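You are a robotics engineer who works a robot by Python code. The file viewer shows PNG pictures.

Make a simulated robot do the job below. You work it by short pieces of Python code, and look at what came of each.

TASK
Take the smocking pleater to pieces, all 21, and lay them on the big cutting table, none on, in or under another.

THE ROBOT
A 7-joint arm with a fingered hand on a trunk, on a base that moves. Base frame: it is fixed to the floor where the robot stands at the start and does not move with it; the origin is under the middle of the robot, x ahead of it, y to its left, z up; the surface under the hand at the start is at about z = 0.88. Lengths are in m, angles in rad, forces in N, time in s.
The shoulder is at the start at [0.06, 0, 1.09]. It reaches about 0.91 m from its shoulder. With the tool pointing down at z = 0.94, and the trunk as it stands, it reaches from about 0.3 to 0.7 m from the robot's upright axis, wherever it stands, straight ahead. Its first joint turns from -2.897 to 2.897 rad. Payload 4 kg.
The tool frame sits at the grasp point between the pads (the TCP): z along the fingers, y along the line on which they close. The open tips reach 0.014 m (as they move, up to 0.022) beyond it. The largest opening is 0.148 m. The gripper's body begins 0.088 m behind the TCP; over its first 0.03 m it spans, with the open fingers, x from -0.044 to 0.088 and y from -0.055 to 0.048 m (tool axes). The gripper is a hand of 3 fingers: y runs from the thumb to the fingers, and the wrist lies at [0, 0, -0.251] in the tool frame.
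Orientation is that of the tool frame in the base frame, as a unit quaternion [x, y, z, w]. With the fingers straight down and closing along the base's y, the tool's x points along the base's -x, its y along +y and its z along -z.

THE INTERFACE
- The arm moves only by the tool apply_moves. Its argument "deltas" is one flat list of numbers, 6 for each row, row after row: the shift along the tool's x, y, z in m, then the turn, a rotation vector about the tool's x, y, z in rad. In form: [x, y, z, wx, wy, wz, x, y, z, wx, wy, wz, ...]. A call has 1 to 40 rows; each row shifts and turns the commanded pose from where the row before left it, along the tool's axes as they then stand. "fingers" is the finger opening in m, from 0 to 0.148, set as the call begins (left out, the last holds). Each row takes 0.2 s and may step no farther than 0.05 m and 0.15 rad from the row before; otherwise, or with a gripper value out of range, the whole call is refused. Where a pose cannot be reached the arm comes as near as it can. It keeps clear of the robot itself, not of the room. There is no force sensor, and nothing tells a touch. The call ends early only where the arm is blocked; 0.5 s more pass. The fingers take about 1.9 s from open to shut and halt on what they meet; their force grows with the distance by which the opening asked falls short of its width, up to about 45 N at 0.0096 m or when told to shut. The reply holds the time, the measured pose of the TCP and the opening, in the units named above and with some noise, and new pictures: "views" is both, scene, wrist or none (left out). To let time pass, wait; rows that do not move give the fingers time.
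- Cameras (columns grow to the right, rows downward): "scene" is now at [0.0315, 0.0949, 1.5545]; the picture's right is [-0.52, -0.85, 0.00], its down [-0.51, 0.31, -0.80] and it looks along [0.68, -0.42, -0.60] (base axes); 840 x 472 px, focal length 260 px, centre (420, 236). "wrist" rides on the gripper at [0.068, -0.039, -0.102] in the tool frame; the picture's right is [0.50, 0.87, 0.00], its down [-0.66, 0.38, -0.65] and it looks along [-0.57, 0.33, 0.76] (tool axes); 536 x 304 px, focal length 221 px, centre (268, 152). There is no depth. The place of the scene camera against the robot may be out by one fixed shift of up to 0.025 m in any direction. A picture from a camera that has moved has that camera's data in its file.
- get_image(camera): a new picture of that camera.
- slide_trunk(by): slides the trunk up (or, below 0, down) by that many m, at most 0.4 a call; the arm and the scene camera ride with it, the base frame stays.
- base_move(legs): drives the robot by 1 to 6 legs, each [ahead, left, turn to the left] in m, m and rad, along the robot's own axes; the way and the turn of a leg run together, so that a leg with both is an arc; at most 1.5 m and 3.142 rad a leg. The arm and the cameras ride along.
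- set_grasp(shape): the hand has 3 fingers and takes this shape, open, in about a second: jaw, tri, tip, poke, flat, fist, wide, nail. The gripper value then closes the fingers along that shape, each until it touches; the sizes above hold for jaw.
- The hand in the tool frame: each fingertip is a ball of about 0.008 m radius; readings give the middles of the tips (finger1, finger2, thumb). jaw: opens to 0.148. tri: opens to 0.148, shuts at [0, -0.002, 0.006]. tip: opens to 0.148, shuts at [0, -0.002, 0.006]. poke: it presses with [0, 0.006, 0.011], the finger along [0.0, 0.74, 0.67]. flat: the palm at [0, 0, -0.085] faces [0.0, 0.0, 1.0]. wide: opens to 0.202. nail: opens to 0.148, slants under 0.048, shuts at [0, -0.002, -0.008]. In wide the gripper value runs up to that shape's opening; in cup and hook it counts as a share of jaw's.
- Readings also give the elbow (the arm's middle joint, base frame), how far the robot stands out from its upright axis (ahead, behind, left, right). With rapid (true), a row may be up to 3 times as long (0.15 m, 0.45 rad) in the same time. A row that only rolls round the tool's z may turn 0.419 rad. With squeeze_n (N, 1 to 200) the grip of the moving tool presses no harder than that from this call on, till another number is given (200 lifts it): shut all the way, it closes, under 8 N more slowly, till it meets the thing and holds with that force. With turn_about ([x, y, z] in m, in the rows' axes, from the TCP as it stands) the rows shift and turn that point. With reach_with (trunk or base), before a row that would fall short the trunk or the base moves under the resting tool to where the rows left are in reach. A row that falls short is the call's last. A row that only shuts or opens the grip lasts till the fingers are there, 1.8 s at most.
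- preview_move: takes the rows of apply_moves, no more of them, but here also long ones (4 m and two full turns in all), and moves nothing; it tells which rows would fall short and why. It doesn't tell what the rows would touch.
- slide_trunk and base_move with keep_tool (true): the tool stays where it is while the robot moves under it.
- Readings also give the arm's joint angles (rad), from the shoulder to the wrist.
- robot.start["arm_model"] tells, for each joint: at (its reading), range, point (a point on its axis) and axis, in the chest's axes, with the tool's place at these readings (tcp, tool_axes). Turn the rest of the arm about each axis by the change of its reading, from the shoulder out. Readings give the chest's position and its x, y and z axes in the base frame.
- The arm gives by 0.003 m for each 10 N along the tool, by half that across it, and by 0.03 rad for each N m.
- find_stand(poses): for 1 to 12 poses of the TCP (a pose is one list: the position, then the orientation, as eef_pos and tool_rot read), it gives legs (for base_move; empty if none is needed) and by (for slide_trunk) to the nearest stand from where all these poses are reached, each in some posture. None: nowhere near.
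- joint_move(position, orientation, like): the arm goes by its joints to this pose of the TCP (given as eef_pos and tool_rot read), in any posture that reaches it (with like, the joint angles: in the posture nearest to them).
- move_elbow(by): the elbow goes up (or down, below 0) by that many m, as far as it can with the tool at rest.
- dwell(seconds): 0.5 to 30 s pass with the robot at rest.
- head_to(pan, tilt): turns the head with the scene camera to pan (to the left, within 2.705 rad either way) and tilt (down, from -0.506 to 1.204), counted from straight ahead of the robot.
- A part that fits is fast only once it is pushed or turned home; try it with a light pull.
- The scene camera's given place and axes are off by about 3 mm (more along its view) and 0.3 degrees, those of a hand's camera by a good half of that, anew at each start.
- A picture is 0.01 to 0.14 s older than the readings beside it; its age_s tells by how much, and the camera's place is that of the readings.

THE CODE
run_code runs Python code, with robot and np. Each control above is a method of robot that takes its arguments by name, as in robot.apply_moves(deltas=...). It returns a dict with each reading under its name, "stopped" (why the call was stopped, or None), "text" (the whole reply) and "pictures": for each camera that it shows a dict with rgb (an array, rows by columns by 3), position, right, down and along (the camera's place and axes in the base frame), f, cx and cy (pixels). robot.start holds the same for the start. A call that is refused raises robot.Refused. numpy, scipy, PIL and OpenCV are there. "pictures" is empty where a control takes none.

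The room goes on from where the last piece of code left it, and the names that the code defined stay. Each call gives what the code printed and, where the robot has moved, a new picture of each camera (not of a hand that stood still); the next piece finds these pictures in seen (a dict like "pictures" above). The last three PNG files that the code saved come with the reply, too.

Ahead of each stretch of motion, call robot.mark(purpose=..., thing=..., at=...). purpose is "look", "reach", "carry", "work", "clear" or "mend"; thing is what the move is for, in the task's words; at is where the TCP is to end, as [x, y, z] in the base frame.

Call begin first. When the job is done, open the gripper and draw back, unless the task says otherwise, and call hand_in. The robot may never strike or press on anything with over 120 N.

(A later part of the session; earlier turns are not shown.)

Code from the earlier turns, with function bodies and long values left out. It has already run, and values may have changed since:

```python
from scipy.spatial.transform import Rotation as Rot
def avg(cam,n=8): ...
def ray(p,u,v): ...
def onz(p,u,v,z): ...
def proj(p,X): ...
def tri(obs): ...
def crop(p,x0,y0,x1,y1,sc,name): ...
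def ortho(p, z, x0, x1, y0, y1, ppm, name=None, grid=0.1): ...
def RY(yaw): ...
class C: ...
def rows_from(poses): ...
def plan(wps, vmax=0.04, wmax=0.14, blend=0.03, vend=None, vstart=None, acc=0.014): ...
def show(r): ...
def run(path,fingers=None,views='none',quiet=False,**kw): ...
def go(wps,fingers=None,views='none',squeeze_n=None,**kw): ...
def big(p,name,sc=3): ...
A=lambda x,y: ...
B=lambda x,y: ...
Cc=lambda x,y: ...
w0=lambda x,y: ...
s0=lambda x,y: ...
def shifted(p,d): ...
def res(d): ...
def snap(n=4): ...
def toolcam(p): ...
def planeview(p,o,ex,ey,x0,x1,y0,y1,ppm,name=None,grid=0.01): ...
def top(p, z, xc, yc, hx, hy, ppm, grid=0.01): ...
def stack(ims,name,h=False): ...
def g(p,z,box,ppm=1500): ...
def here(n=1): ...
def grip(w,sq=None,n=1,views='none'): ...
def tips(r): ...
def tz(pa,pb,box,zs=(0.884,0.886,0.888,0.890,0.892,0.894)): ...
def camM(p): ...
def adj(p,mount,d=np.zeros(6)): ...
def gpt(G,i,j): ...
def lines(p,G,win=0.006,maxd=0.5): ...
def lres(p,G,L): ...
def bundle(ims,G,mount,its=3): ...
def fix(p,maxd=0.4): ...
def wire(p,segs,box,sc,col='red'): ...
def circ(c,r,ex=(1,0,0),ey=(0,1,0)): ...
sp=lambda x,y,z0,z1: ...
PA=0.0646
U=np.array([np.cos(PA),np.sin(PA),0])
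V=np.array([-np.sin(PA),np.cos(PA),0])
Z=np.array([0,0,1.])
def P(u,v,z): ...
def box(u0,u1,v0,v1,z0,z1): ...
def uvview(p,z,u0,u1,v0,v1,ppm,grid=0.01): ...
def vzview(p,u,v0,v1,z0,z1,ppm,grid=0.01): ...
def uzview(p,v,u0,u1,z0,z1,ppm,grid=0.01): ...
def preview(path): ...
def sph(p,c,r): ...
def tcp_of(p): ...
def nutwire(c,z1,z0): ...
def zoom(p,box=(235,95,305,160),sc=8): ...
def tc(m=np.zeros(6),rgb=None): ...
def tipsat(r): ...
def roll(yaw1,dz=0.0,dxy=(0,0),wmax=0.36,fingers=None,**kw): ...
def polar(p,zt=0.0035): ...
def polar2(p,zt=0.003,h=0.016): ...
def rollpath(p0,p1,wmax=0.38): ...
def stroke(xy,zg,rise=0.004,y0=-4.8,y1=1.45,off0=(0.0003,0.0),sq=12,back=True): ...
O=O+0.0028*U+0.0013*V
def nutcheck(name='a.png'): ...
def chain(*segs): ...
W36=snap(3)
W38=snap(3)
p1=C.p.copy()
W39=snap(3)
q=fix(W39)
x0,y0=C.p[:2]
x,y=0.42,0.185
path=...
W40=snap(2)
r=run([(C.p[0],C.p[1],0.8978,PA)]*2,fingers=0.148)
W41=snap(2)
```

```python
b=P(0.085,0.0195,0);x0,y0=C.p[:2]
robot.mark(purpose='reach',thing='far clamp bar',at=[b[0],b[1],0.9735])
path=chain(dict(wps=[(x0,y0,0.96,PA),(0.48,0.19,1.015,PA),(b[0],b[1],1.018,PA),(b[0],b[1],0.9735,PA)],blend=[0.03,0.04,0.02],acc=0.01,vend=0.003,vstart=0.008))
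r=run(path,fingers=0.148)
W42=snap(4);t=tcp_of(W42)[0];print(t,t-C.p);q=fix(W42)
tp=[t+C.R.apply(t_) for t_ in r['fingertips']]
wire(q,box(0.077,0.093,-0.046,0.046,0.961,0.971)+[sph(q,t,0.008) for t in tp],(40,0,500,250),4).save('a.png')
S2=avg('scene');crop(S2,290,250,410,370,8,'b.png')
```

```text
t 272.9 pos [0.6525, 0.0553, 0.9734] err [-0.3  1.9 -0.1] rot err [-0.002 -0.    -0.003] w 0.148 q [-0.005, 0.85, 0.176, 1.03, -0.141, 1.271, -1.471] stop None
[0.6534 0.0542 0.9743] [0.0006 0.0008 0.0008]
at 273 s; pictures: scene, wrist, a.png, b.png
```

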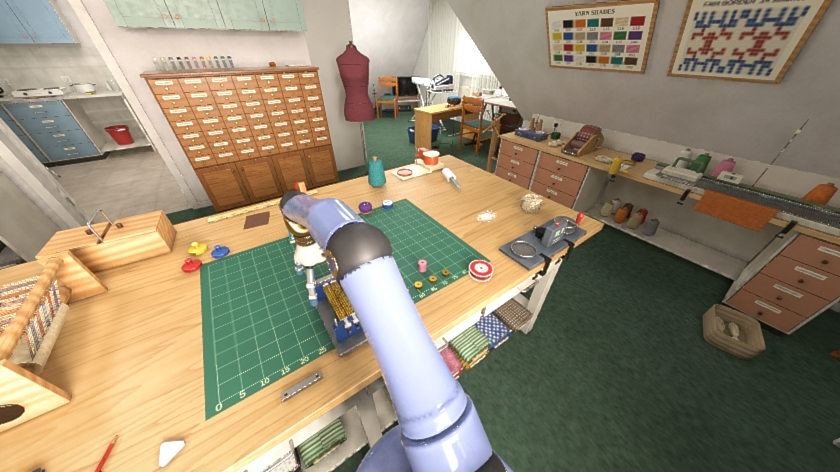

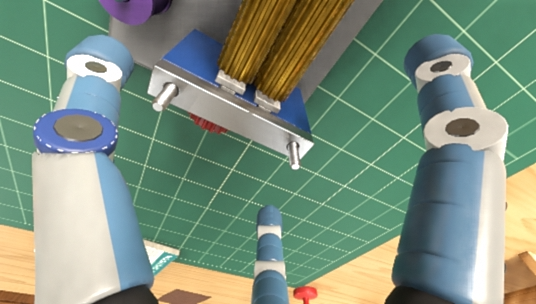

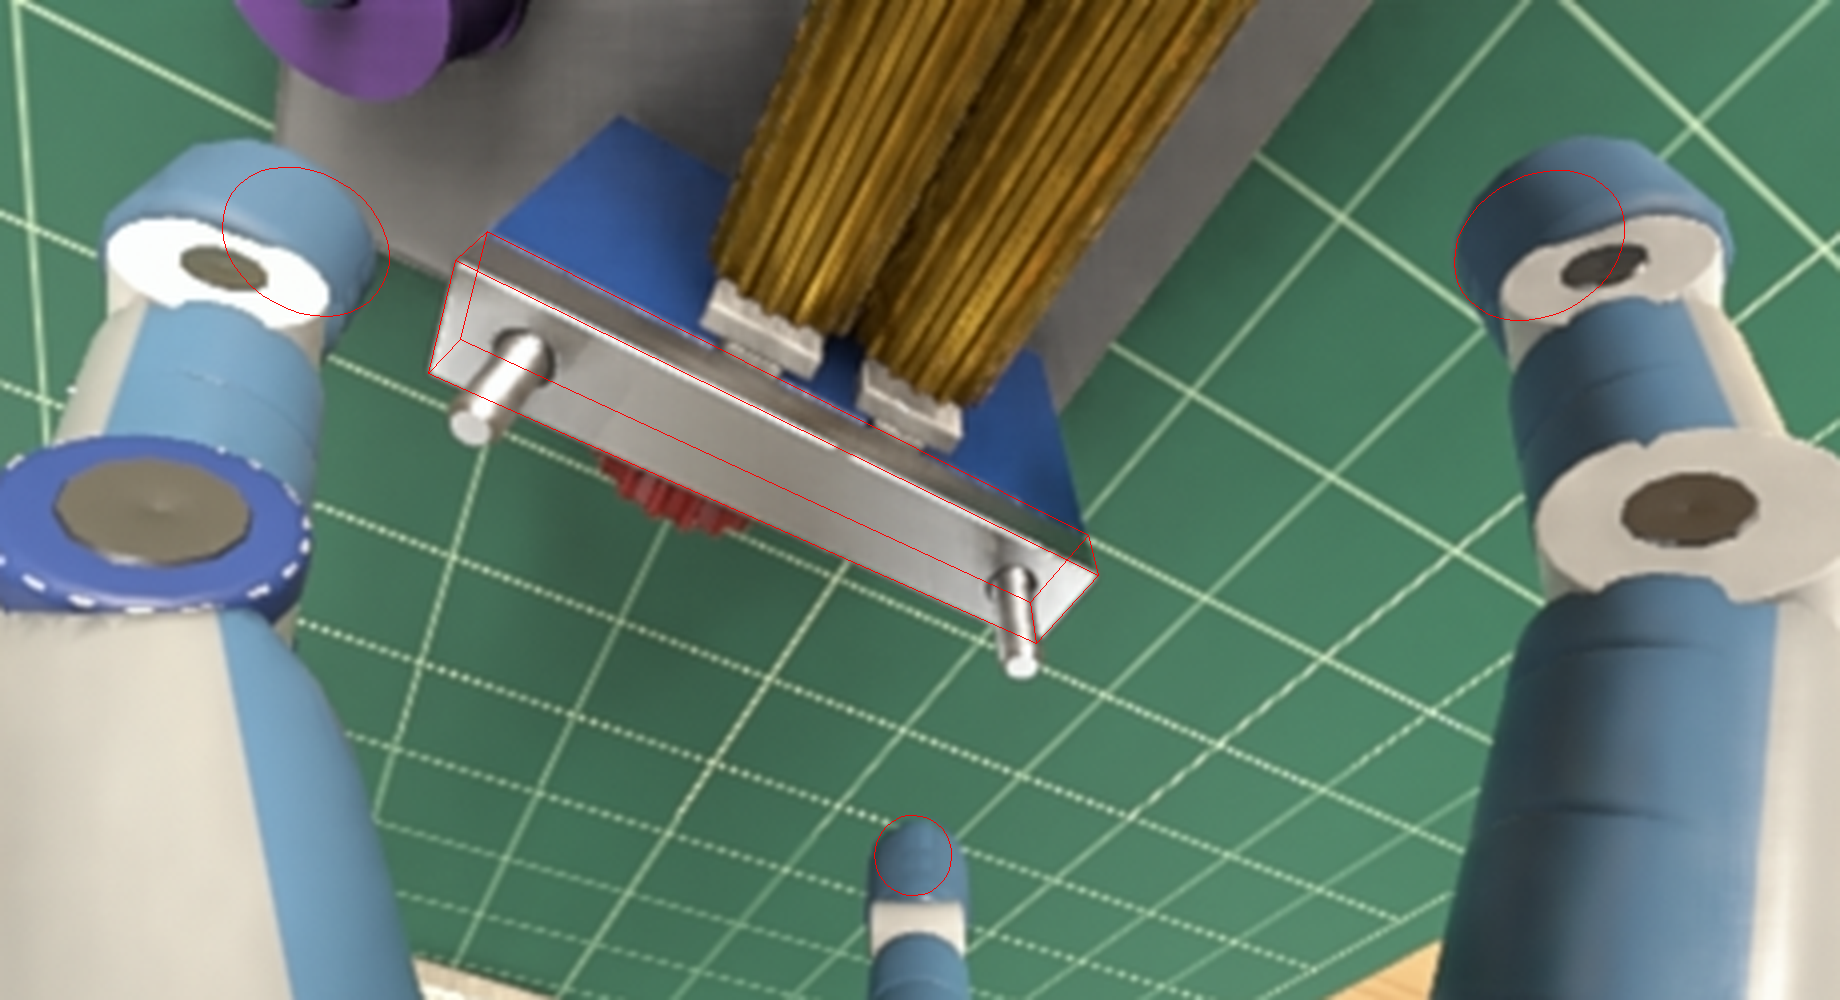

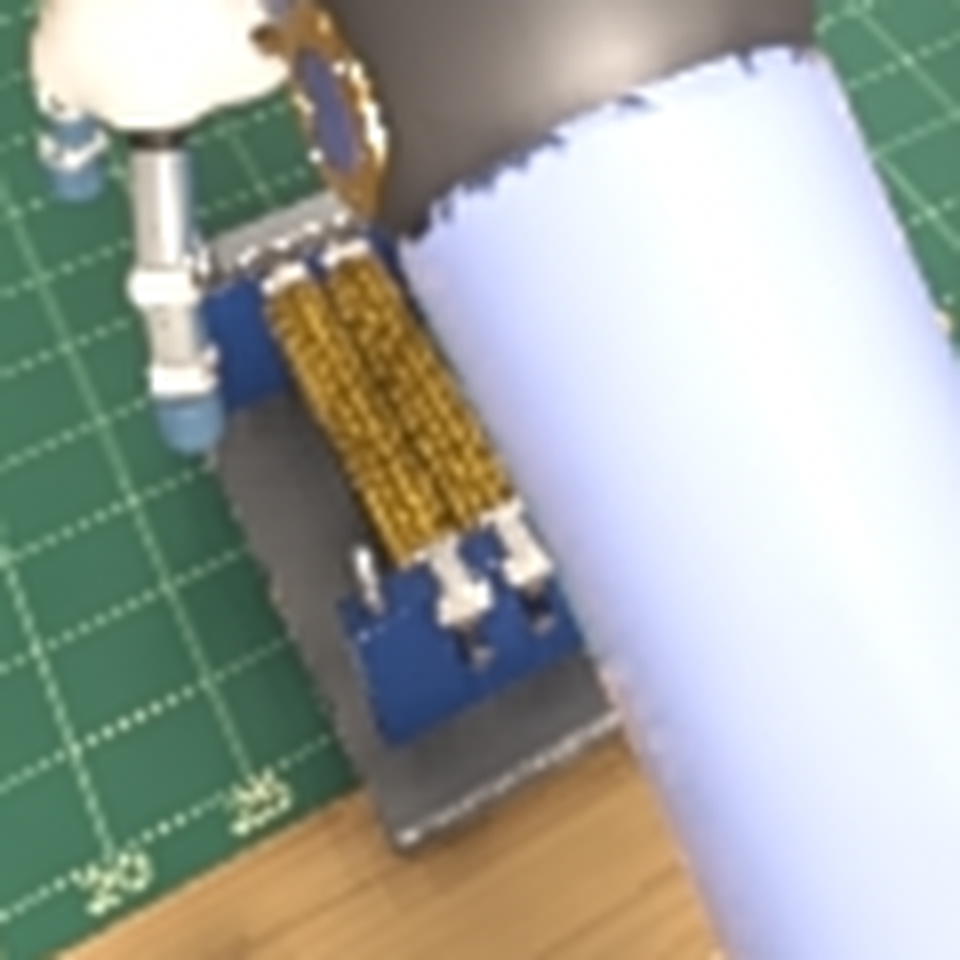

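```python
C.p=C.p+np.array([0.0003,0.0008,0.0003])
r=run([(b[0],b[1],0.9735,PA)]*2,fingers=0.0,squeeze_n=9)
if abs(r['fingertips'][0][0])>0.017: r=grip(0.0,9)
tips(r)
robot.mark(purpose='carry',thing='far clamp bar',at=[0.415,0.325,0.897])
p0=C.p.copy()
r=run([(*(p0-dv*V+[0,0,dz]),PA) for dv,dz in((.002,0),(.004,.0005),(.0055,.002),(.0065,.004),(.0075,.007),(.008,.010),(.008,.013))]);tips(r)
W43=snap(3);print(tcp_of(W43)[0]-C.p);zoom(W43,(40,10,400,220),4).save('a.png')
```

```text
t 278.6 pos [0.6537, 0.0494, 0.9728] err [ 0.9 -4.  -0.7] rot err [-0.004 -0.002 -0.003] w 0.0589 q [0.0, 0.848, 0.175, 1.037, -0.141, 1.267, -1.475] stop None
tips [[14.7, 5.9, 5.1], [-14.4, 7.6, 4.5], [0.2, -65.5, 4.2]] circle c(tool) [ -1.9 -27.9] base [  3.7 -27.7] d 59.3
t 280.5 pos [0.6527, 0.0459, 0.9865] err [-0.6  0.5  0. ] rot err [ 0.    -0.002 -0.001] w 0.057 q [0.009, 0.836, 0.178, 1.016, -0.138, 1.299, -1.489] stop None
tips [[13.2, 9.7, 6.0], [-14.3, 9.3, 5.7], [-0.2, -62.3, 6.5]] circle c(tool) [ -0.  -25.1] base [  1.7 -25. ] d 58.4
[-0.0001  0.0003  0.0005]
at 281 s; pictures: scene, wrist, a.png
```

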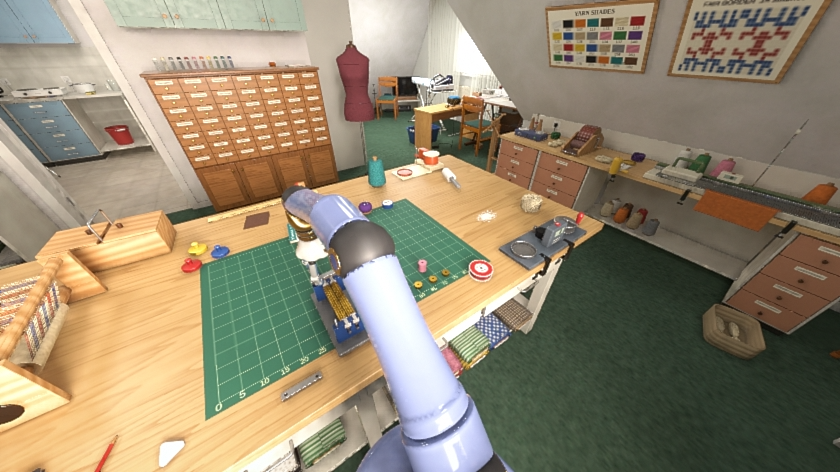

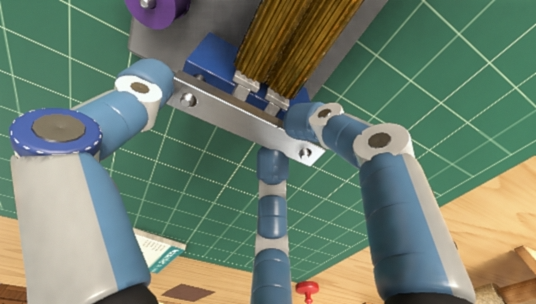

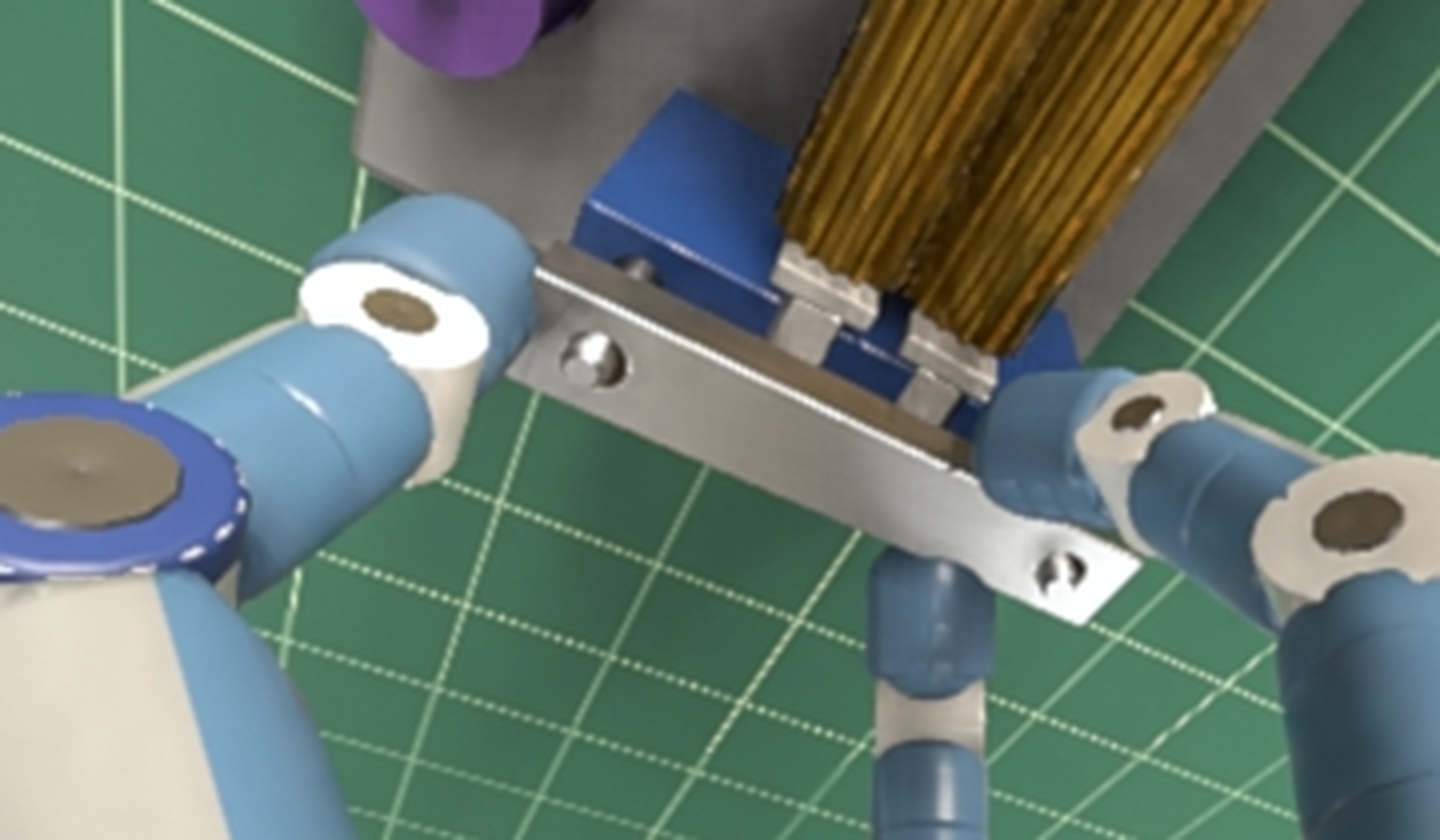

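```python
x0,y0=C.p[:2];x,y=0.415,0.333
path=chain([(x0,y0,z,PA) for z in(0.989,0.992,0.996,1.0,1.005,1.011)],dict(wps=[(x0,y0,1.022,PA),(0.60,0.16,1.022,PA),(x,y,0.97,PA),(x,y,0.912,PA),(x,y,0.8972,PA)],blend=[0.008,0.04,0.03,0.004],vmax=0.035,vstart=0.008,vend=0.003,acc=0.008))
r=run(path);tips(r)
robot.mark(purpose='clear',thing='far clamp bar',at=list(C.p))
r=run([(C.p[0],C.p[1],0.8978,PA)]*2,fingers=0.135);tips(r)
W44=snap(2)
stack([uvview(p,0.961,-0.11,-0.05,-0.035,0.035,10000,0.005) for p in(W39,W38)]+[uvview(W43,0.961,0.05,0.11,-0.035,0.035,10000,0.005)],'a.png',True)
stack([vzview(W42,0.072,-0.04,0.04,0.925,0.975,11000,0.005),vzview(W36,-0.098,-0.04,0.04,0.915,0.975,11000,0.005)],'b.png',True)
```

```text
t 285.6 pos [0.4125, 0.3334, 0.8973] err [-2.5  0.4  0.1] rot err [-0.002 -0.002 -0.001] w 0.0573 q [-0.59, 0.628, 0.225, 1.709, -0.183, 0.827, -0.737] stop None
tips [[13.1, 11.1, 5.8], [-12.6, 10.7, 5.3], [-0.2, -60.7, 6.1]] circle c(tool) [  0.8 -23.8] base [  0.7 -23.8] d 57.9
t 287.6 pos [0.4136, 0.3332, 0.8976] err [-1.4  0.2 -0.2] rot err [-0.002 -0.002 -0.001] w 0.1401 q [-0.588, 0.628, 0.225, 1.705, -0.183, 0.827, -0.738] stop None
tips [[64.9, 37.9, 6.6], [-64.9, 37.6, 6.1], [-0.6, -83.2, 6.1]] circle c(tool) [ 0.1 -5.3] base [ 0.2 -5.3] d 139.8
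at 288 s; pictures: scene, wrist, a.png, b.png
```

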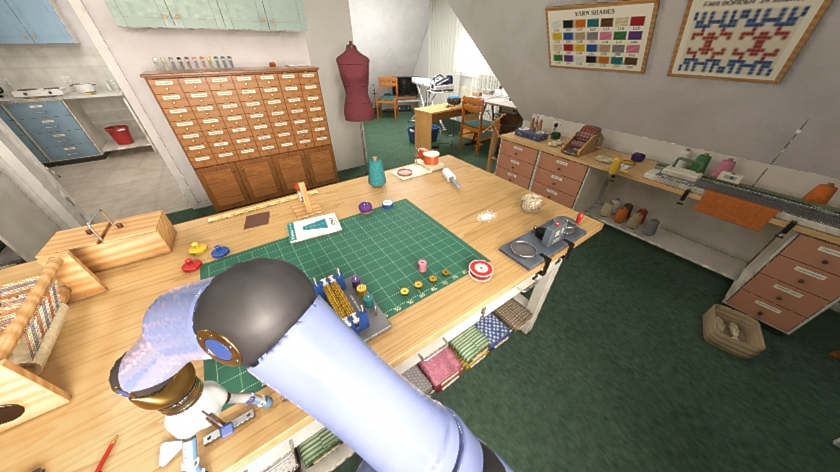

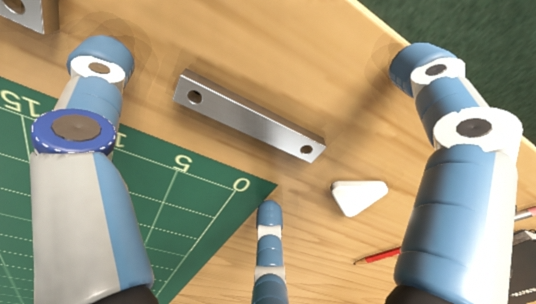

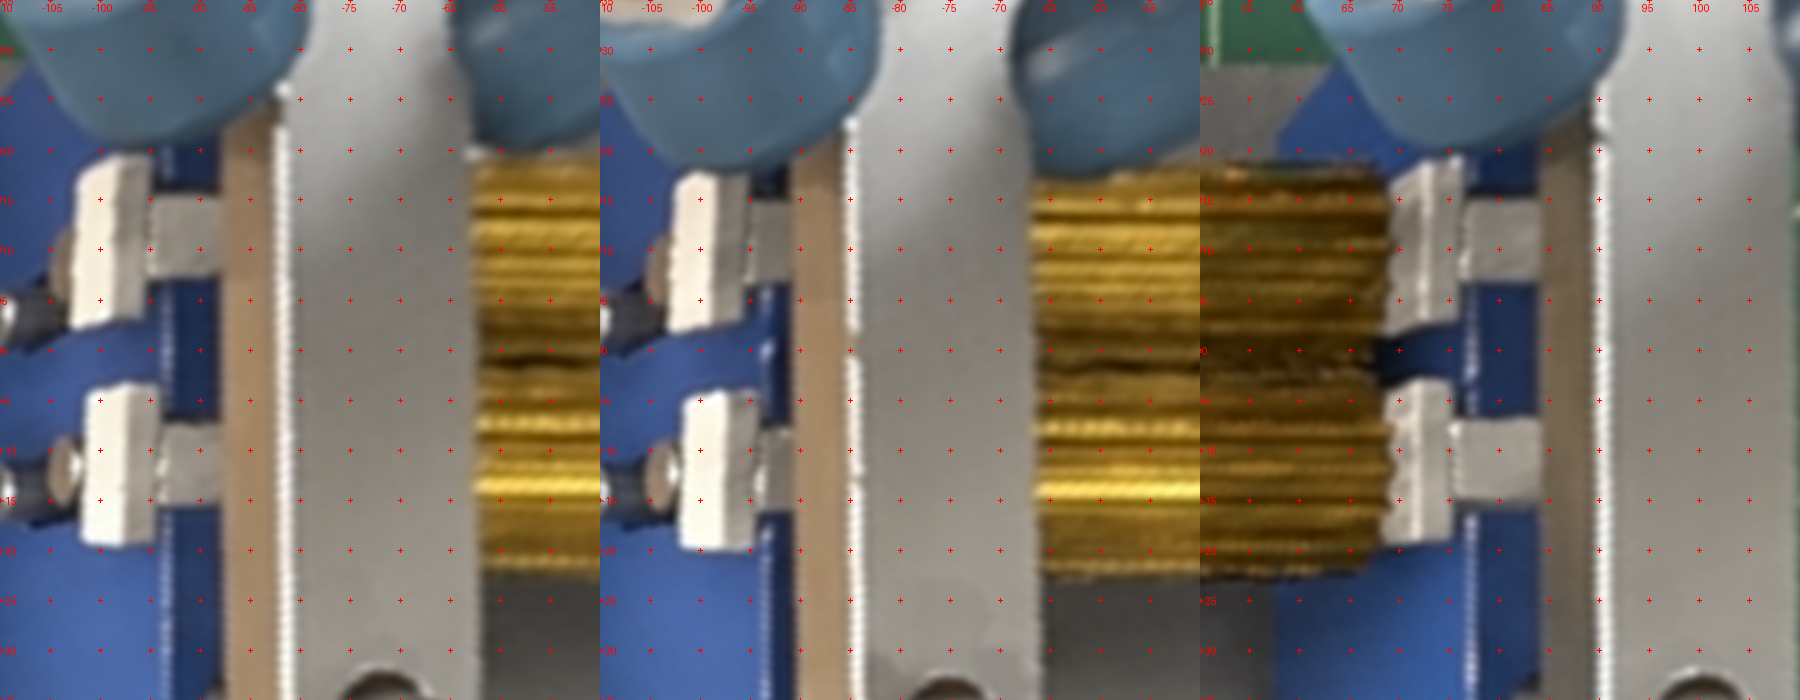

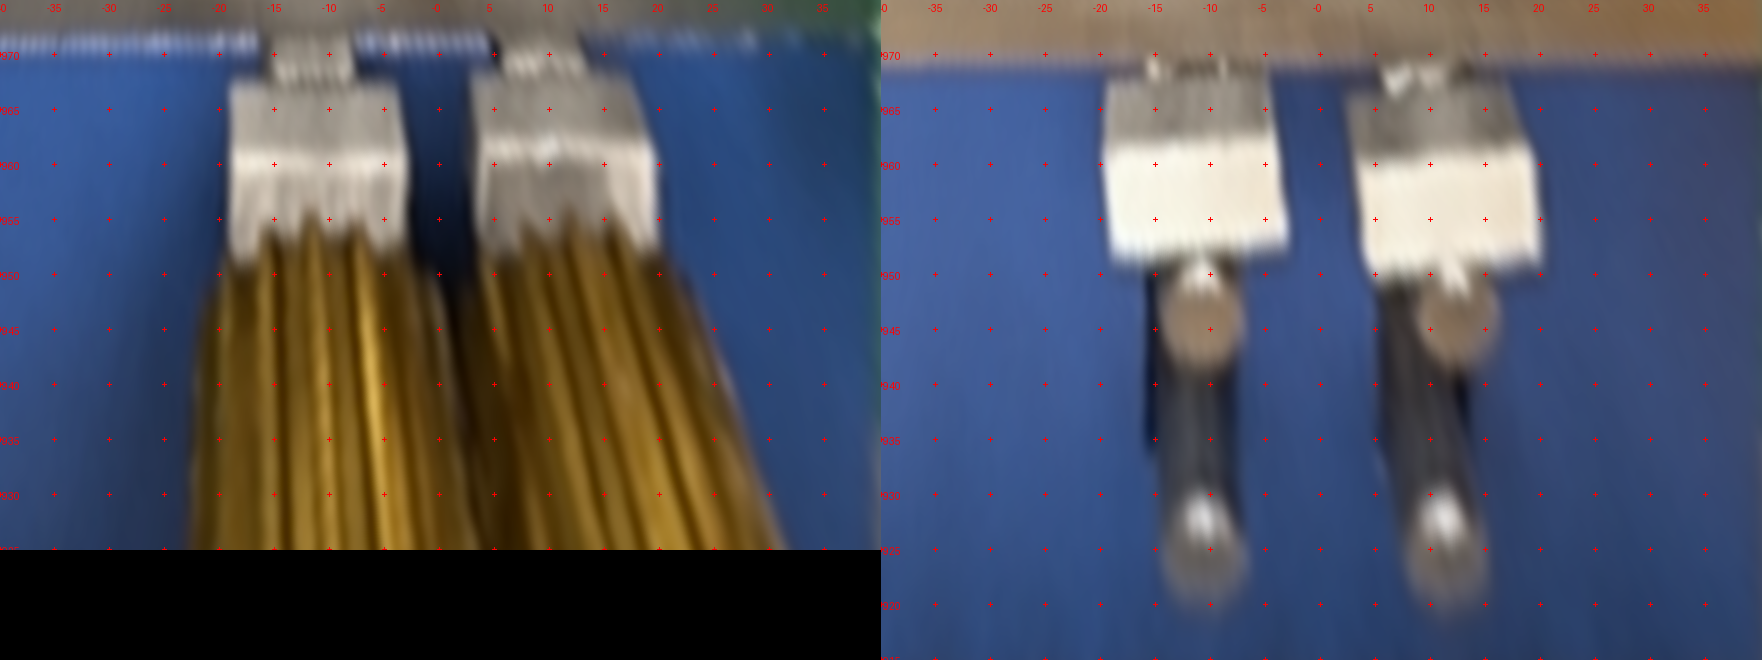

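```python
C.t=np.zeros(2)
def w6(w):
    w=np.array(w,float);return w if len(w)==6 else np.r_[w,0,0]
def R6(w): return Rot.from_rotvec([w[4],w[5],0])*RY(w[3])
def cur(): return np.r_[C.p,C.yaw,C.t]
def here(n=1): return [cur()]*n
def plan(wps,vmax=0.04,wmax=0.14,blend=0.03,vend=None,vstart=None,acc=0.014):
    Pp=[cur()]+[w6(w) for w in wps];k=vmax/wmax
    def L(a,b): return max(np.linalg.norm(b[:3]-a[:3]),np.linalg.norm(b[3:]-a[3:])*k)
    pts=[Pp[0]]
    for i in range(1,len(Pp)):
        if i<len(Pp)-1:
            bl=blend[i-1] if hasattr(blend,'__len__') else blend
            l0,l1=L(Pp[i-1],Pp[i]),L(Pp[i],Pp[i+1])
            a=Pp[i]+(Pp[i-1]-Pp[i])*min(bl/max(l0,1e-9),0.5); b=Pp[i]+(Pp[i+1]-Pp[i])*min(bl/max(l1,1e-9),0.5)
            for t in np.linspace(0,1,12): pts.append((1-t)**2*a+2*t*(1-t)*Pp[i]+t*t*b)
        else: pts.append(Pp[i])
    pts=np.array(pts); s=np.r_[0,np.cumsum([L(a,b)+1e-9 for a,b in zip(pts[:-1],pts[1:])])]; T=s[-1]
    v0=vstart or acc; v1=vend or acc*0.7;n=1
    while True:
        v=np.array([min(vmax,v0+acc*i,v1+acc*(n-1-i)) for i in range(n)])
        if v.sum()>=T-1e-7: break
        n+=1
    ss=np.cumsum(v)*T/v.sum()
    return np.stack([np.interp(ss,s,pts[:,j]) for j in range(6)],1)
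def setc(w): w=w6(w);C.p,C.yaw,C.t,C.R=w[:3].copy(),float(w[3]),w[4:].copy(),R6(w)
def run(path,fingers=None,views='none',quiet=False,**kw):
    path=[w6(w) for w in path]
    while path:
        ch,path=path[:40],path[40:]
        a=dict(deltas=rows_from([(w[:3],R6(w)) for w in ch]),views=views,**kw)
        if fingers is not None: a['fingers']=float(fingers)
        r=robot.apply_moves(**a); C.last=r;setc(ch[-1])
        if not quiet or r['stopped']: show(r)
        if r['stopped']: print(r['text']); raise RuntimeError('stopped')
    return r
def chain(*segs):
    s=cur();out=[]
    for sg in segs:
        rows=list(plan(**sg)) if isinstance(sg,dict) else [w6(w) for w in sg]
        out+=rows;setc(rows[-1])
    setc(s);return out
def preview(path):
    poses=[(w6(w)[:3],R6(w6(w))) for w in path]
    if len(poses)>40: poses=poses[1::2]+poses[-1:]
    print(robot.preview_move(deltas=rows_from(poses))['text'])
def up(w,dz): w=w6(w).copy();w[2]+=dz;return w
def blockpose(e,s,du=0.0,dv=0.0,phi=np.radians(15),tau=np.radians(7.5),zc=0.9622,pen=0.0018):
    # e: end (-1 near, +1 far); s: side (+1 left, -1 right)
    d=-e*np.cos(phi)*U+s*np.sin(phi)*V            # towards the thumb
    Wm=P(e*(0.098+0.008-pen+0.007*np.sin(phi))+du,s*0.0115+dv,zc-0.042*np.tan(tau))
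    yaw=np.arctan2(d[1],d[0])-1.5*np.pi
    while yaw<-4.7: yaw+=2*np.pi
    tv=np.cross(d,Z)*tau
    w=np.r_[0,0,0,yaw,tv[:2]];w[:3]=Wm-R6(w).apply([0,0.004,0.006]);return w
def loc(X): X=np.array(X)-O;return np.array([X@U,X@V,X[2]])*1000
for e,s in((-1,-1),(1,-1),(1,1),(-1,1)):
    w=blockpose(e,s);print(w,[loc(w[:3]+R6(w).apply(t)).round(1) for t in([0,-0.038,0.006],[0.007,0.004,0.006],[-0.007,0.004,0.006])])
robot.mark(purpose='clear',thing='far clamp bar',at=[C.p[0],C.p[1],C.p[2]+0.06])
r=robot.slide_trunk(by=0.06);C.last=r;C.p=C.p+[0,0,0.06];show(r);print(r['text'])
```

```text
[ 0.4673  0.0095  0.9631  1.3736 -0.0256 -0.1284] [array([-65.8, -22.3, 962.2]), array([-107.8,  -18.3,  956.7]), array([-104.2,   -4.7,  956.7])]
[ 0.6727  0.0228  0.9631 -1.2444 -0.042   0.124 ] [array([ 65.8, -22.3, 962.2]), array([104.2,  -4.7, 956.7]), array([107.8, -18.3, 956.7])]
[ 0.6711  0.0474  0.9631 -1.768   0.0256  0.1284] [array([ 65.8,  22.3, 962.2]), array([107.8,  18.3, 956.7]), array([104.2,   4.7, 956.7])]
[ 0.4657  0.0341  0.9631 -4.386   0.042  -0.124 ] [array([-65.8,  22.3, 962.2]), array([-104.2,    4.7,  956.7]), array([-107.8,   18.3,  956.7])]
t 288.9 pos [0.4142, 0.3323, 0.9579] err [-0.8 -0.7  0.1] rot err [-0.002 -0.002 -0.001] w 0.1352 q [-0.592, 0.632, 0.223, 1.705, -0.183, 0.826, -0.738] stop None
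t: 288.9
eef_pos: [0.4142, 0.3323, 0.9579]
tool_rot: [-0.032, 0.999, -0.001, 0.001]
width: 0.1352
shape: jaw
fingertips: [[0.0649, 0.0379, 0.0066], [-0.0649, 0.0376, 0.0061], [0.0007, -0.0749, 0.0057]]
joint angles: [-0.592, 0.632, 0.223, 1.705, -0.183, 0.826, -0.738]
elbow: [0.2447, 0.134, 1.4007]
trunk travel left (down, up): [-0.585, 0.005]
robot x, y, heading: [-0.0009, 0.0012, -0.007]
stands out: [0.491, 0.285, 0.391, 0.261]
chest position: [0.0008, -0.0004, 1.1504]
chest axes: [[1.0, 0.0, -0.0001], [0.0, 1.0, -0.0002], [0.0001, 0.0002, 1.0]]
head pan, tilt: [-0.55, 0.639]
at 289 s; pictures: scene, wrist
```

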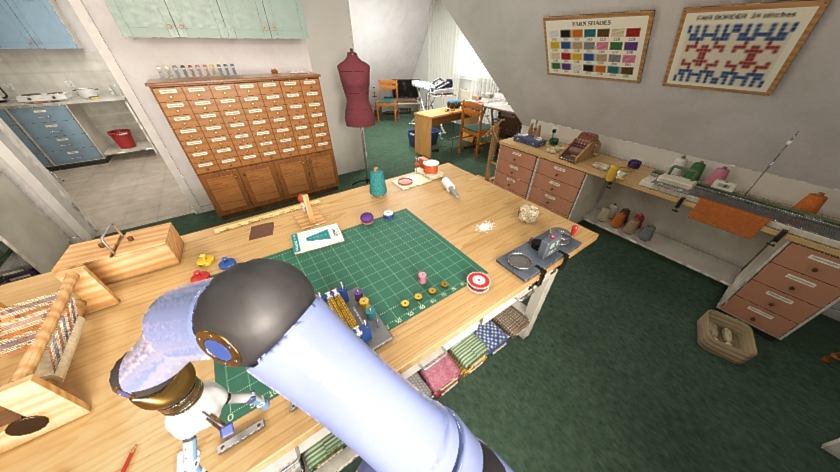

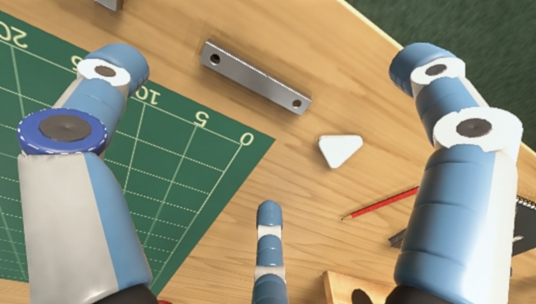

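```python
w=blockpose(-1,-1)
robot.mark(purpose='reach',thing='near right bearing block',at=list(w[:3]))
path=chain(dict(wps=[(0.43,0.24,1.015,0.4,0,0),up(w,0.055),up(w,0.012)],blend=[0.04,0.02],acc=0.01,vend=0.004,vmax=0.035))
r=run(path,fingers=0.070);tips(r)
def blockwire(e,s,du=0,dv=0,dz=0):
    c=e*0.085+du;v=s*0.0115+dv
    return box(c-0.013,c-0.009,v-0.008,v+0.008,0.951+dz,0.961+dz)+box(c+0.009,c+0.013,v-0.008,v+0.008,0.951+dz,0.961+dz)
def look(name,segs=[],bx=(170,50,380,200),sc=7,balls=True):
    p=snap(4);t,R=tcp_of(p);q=fix(p);print('tcp-cmd',((t-C.p)*1000).round(1),q['nl'])
    tp=[t+R.apply(a) for a in C.last['fingertips']];print('tips uvz',[loc(a).round(1).tolist() for a in tp])
    wire(q,segs+([sph(q,a,0.008) for a in tp] if balls else []),bx,sc).save(name);return p
W45=look('a.png',blockwire(-1,-1))
uvview(W45,0.961,-0.11,-0.055,-0.035,0.035,14000,0.005).save('b.png')
```

```text
t 292.3 pos [0.4673, 0.008, 0.9759] err [ 0.  -1.5  0.8] rot err [-0.    -0.001  0.001] w 0.0695 q [0.288, 0.36, 0.377, 2.138, -0.314, 0.559, -2.632] stop None
tips [[36.8, 22.3, 5.9], [-36.7, 20.9, 6.4], [-0.3, -43.0, 5.8]] circle c(tool) [ 0.5 -0.2] base [ 0.1 -0.5] d 69.5
tcp-cmd [-0.9 -0.7  0.7] 89
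tips uvz [[-133.8, -43.1, 967.1], [-113.7, 27.6, 966.6], [-61.8, -23.7, 975.8]]
at 292 s; pictures: scene, wrist, a.png, b.png
```

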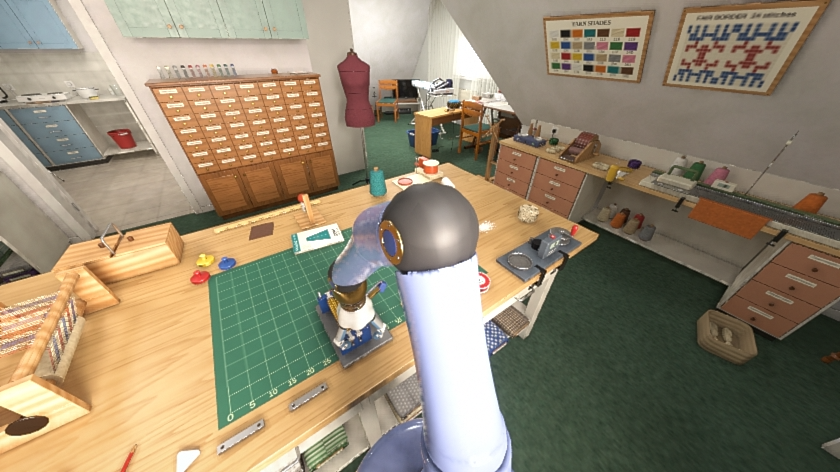

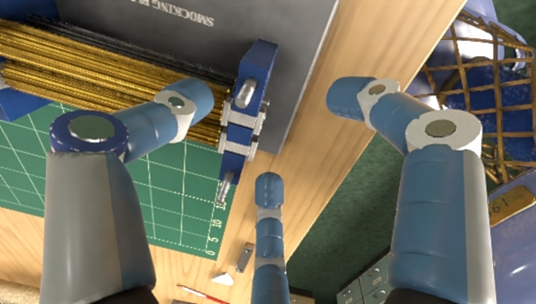

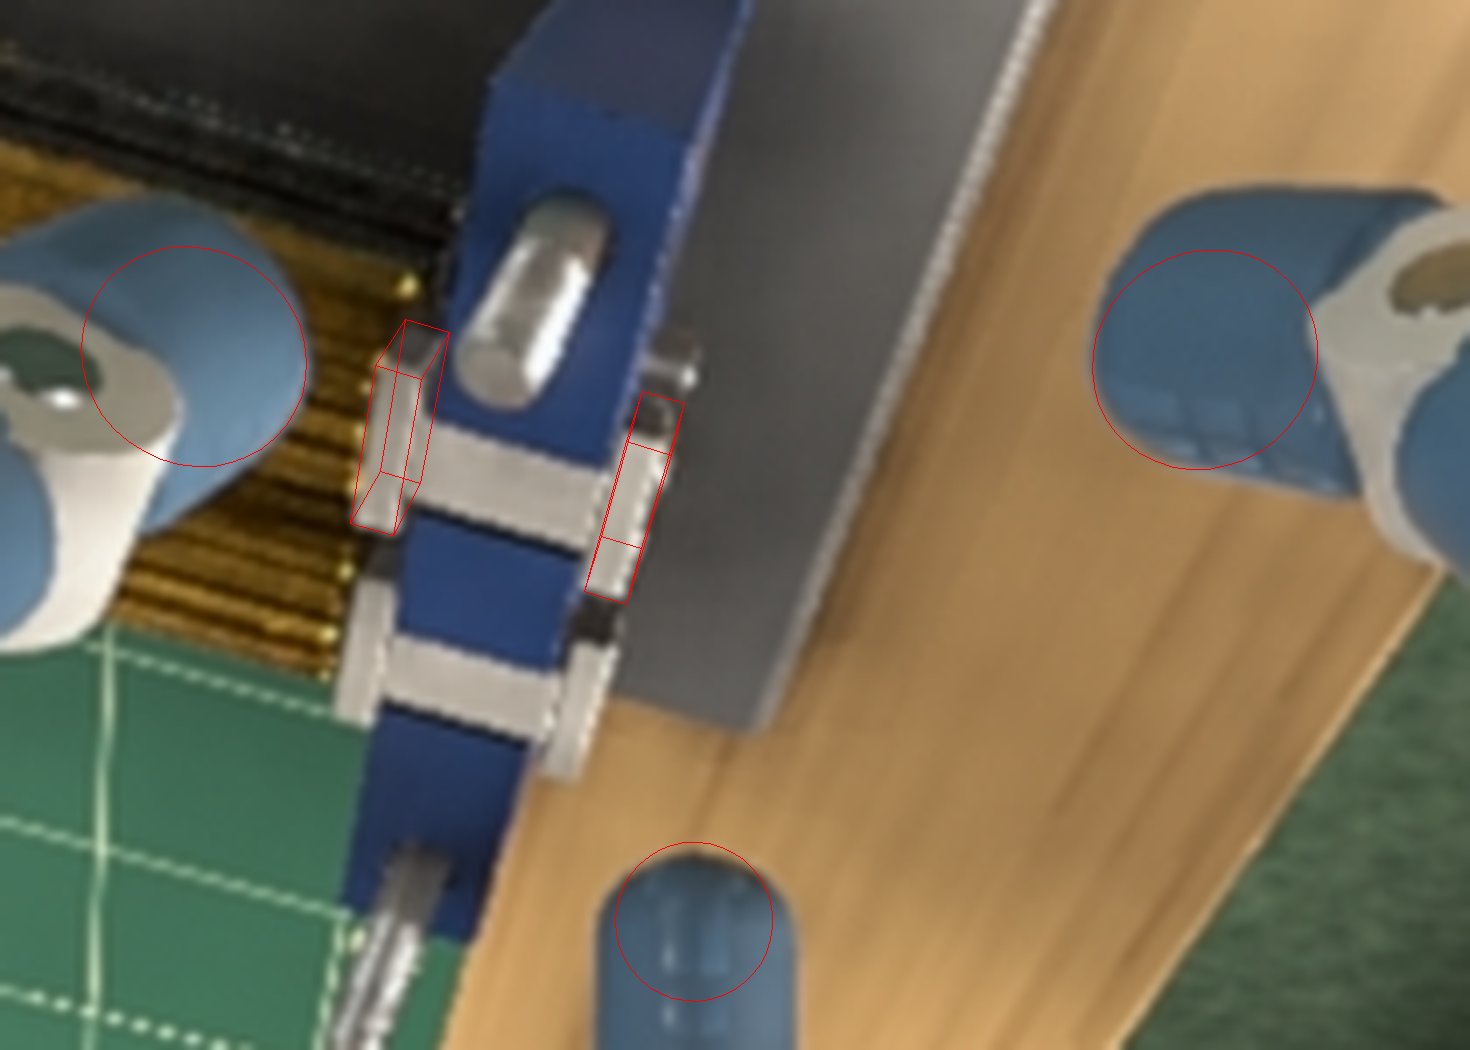

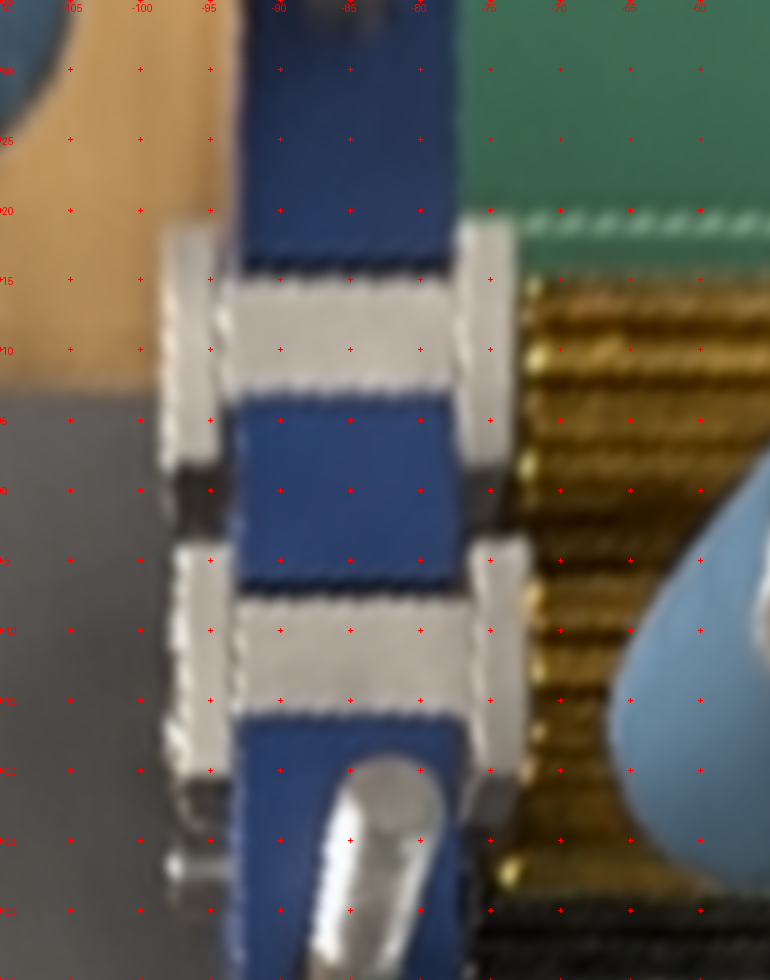

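```python
C.p=C.p+np.array([-0.0005,-0.0009,0.0007])
w=blockpose(-1,-1,du=0.0002,dv=-0.0003)
r=run([up(w,0.008),up(w,0.004),up(w,0.001),w])
r=grip(0.0,4,n=2)
if abs(r['fingertips'][0][0])>0.012: r=grip(0.0,4,n=2)
W46=look('a.png',blockwire(-1,-1))
```

```text
t 293.3 pos [0.467, 0.0082, 0.963] err [-0.5 -1.  -0.1] rot err [-0.    -0.001  0.001] w 0.0695 q [0.269, 0.389, 0.36, 2.143, -0.34, 0.527, -2.606] stop None
t 296.3 pos [0.4667, 0.0084, 0.9632] err [-0.8 -0.8  0.1] rot err [-0.    -0.001  0.001] w 0.0269 q [0.269, 0.387, 0.36, 2.145, -0.339, 0.527, -2.606] stop None
tips [[5.2, 2.9, 6.2], [-8.5, 5.7, 5.7], [-0.3, -36.2, 6.0]] circle c(tool) [ -5.7 -15.5] base [16.2  2.6] d 26.8
tcp-cmd [-0.6  0.4  0.6] 85
tips uvz [[-106.6, -16.7, 957.2], [-105.8, -2.8, 957.3], [-67.7, -21.3, 962.6]]
at 296 s; pictures: scene, wrist, a.png
```

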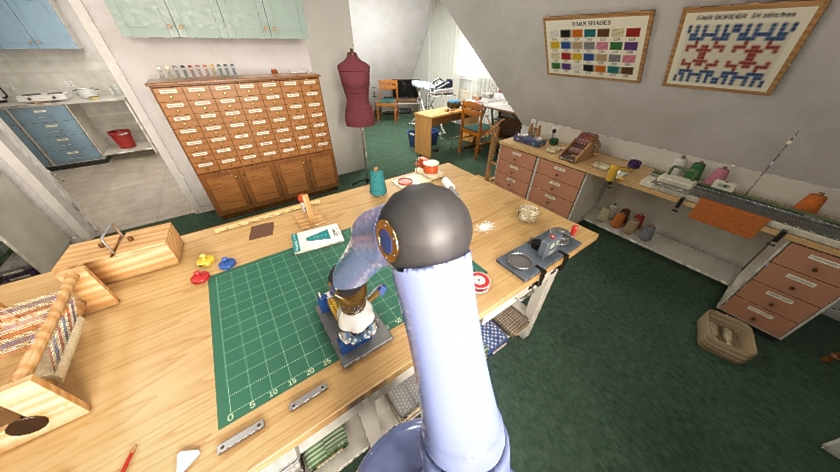

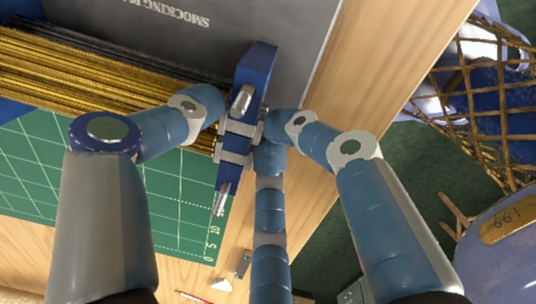

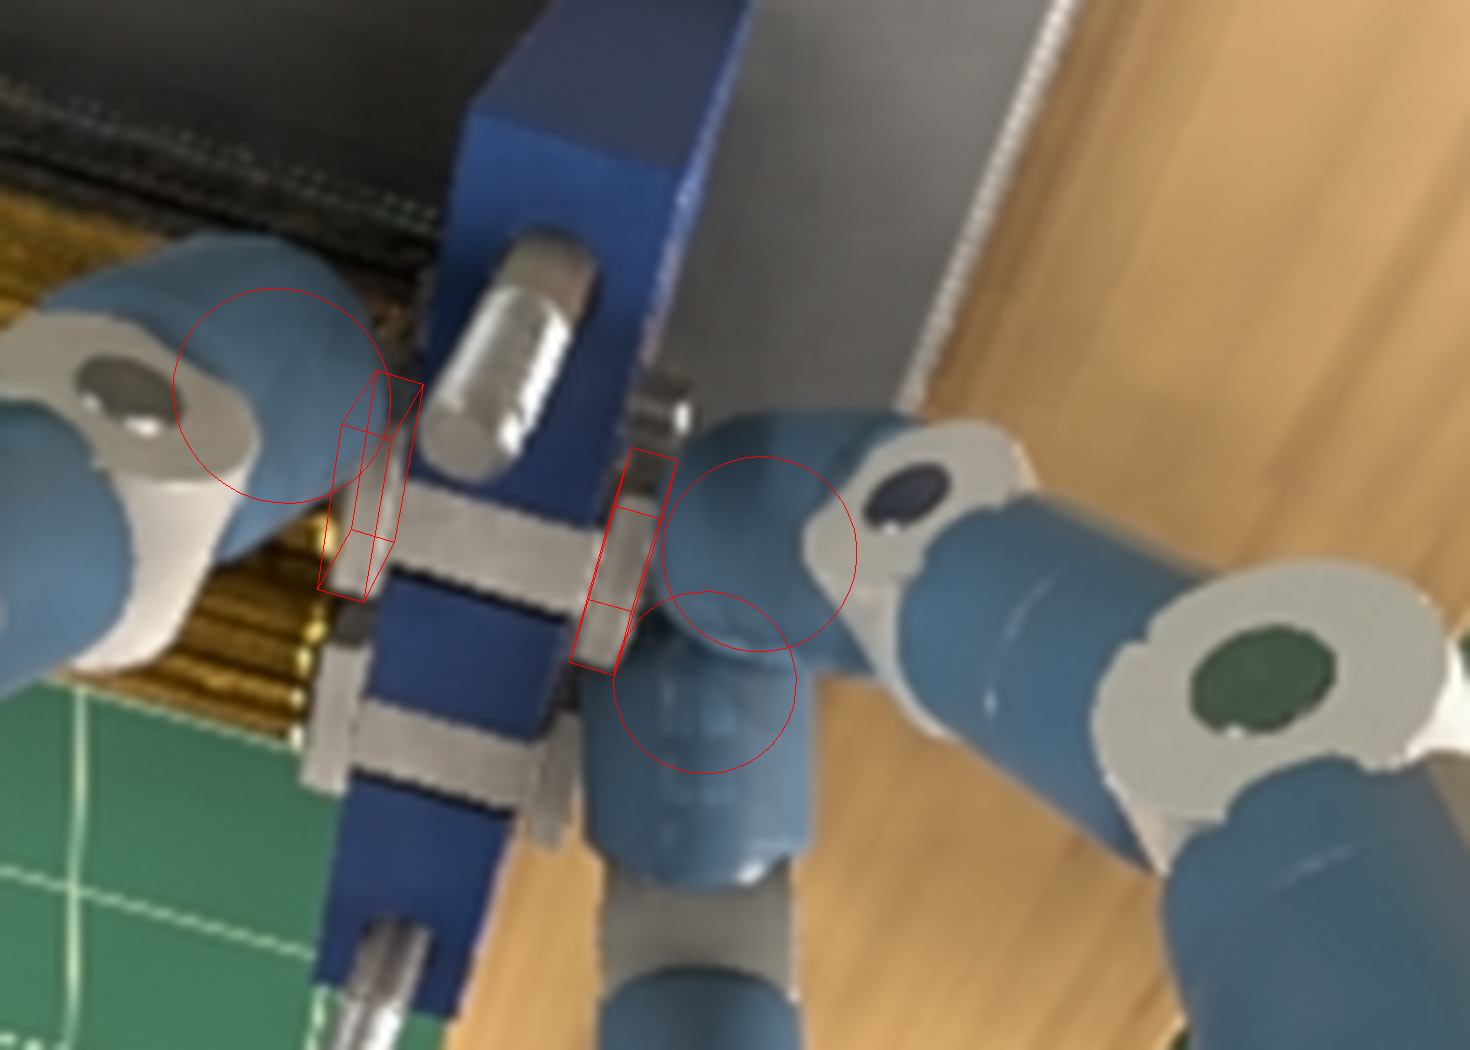

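```python
robot.mark(purpose='carry',thing='near right bearing block',at=[0.44,-0.16,0.897])
def sh(w,du=0,dv=0,dz=0): w=w6(w).copy();w[:3]+=du*U+dv*V+dz*Z;return w
w0_=cur()
r=run([sh(w0_,0.0015,-0.001),sh(w0_,0.003,-0.0018),sh(w0_,0.0035,-0.002),sh(w0_,0.0035,-0.002,0.001),sh(w0_,0.0035,-0.002,0.0025),sh(w0_,0.0035,-0.002,0.004),sh(w0_,0.0035,-0.002,0.004)]);tips(r)
W47=look('a.png',blockwire(-1,-1,dz=0.004))
```

```text
t 298.2 pos [0.4701, 0.0087, 0.9667] err [-1.   1.2 -0.4] rot err [0.    0.002 0.003] w 0.0221 q [0.276, 0.387, 0.365, 2.131, -0.333, 0.543, -2.616] stop None
tips [[3.8, 1.9, 5.8], [-8.4, 4.3, 5.9], [-0.1, -30.6, 5.5]] circle c(tool) [ -5.6 -13.5] base [14.2  2.8] d 20.0
tcp-cmd [-2.   1.4 -0.2] 86
tips uvz [[-103.2, -16.5, 961.0], [-102.4, -4.1, 960.5], [-71.1, -20.9, 965.5]]
at 298 s; pictures: scene, wrist, a.png
```

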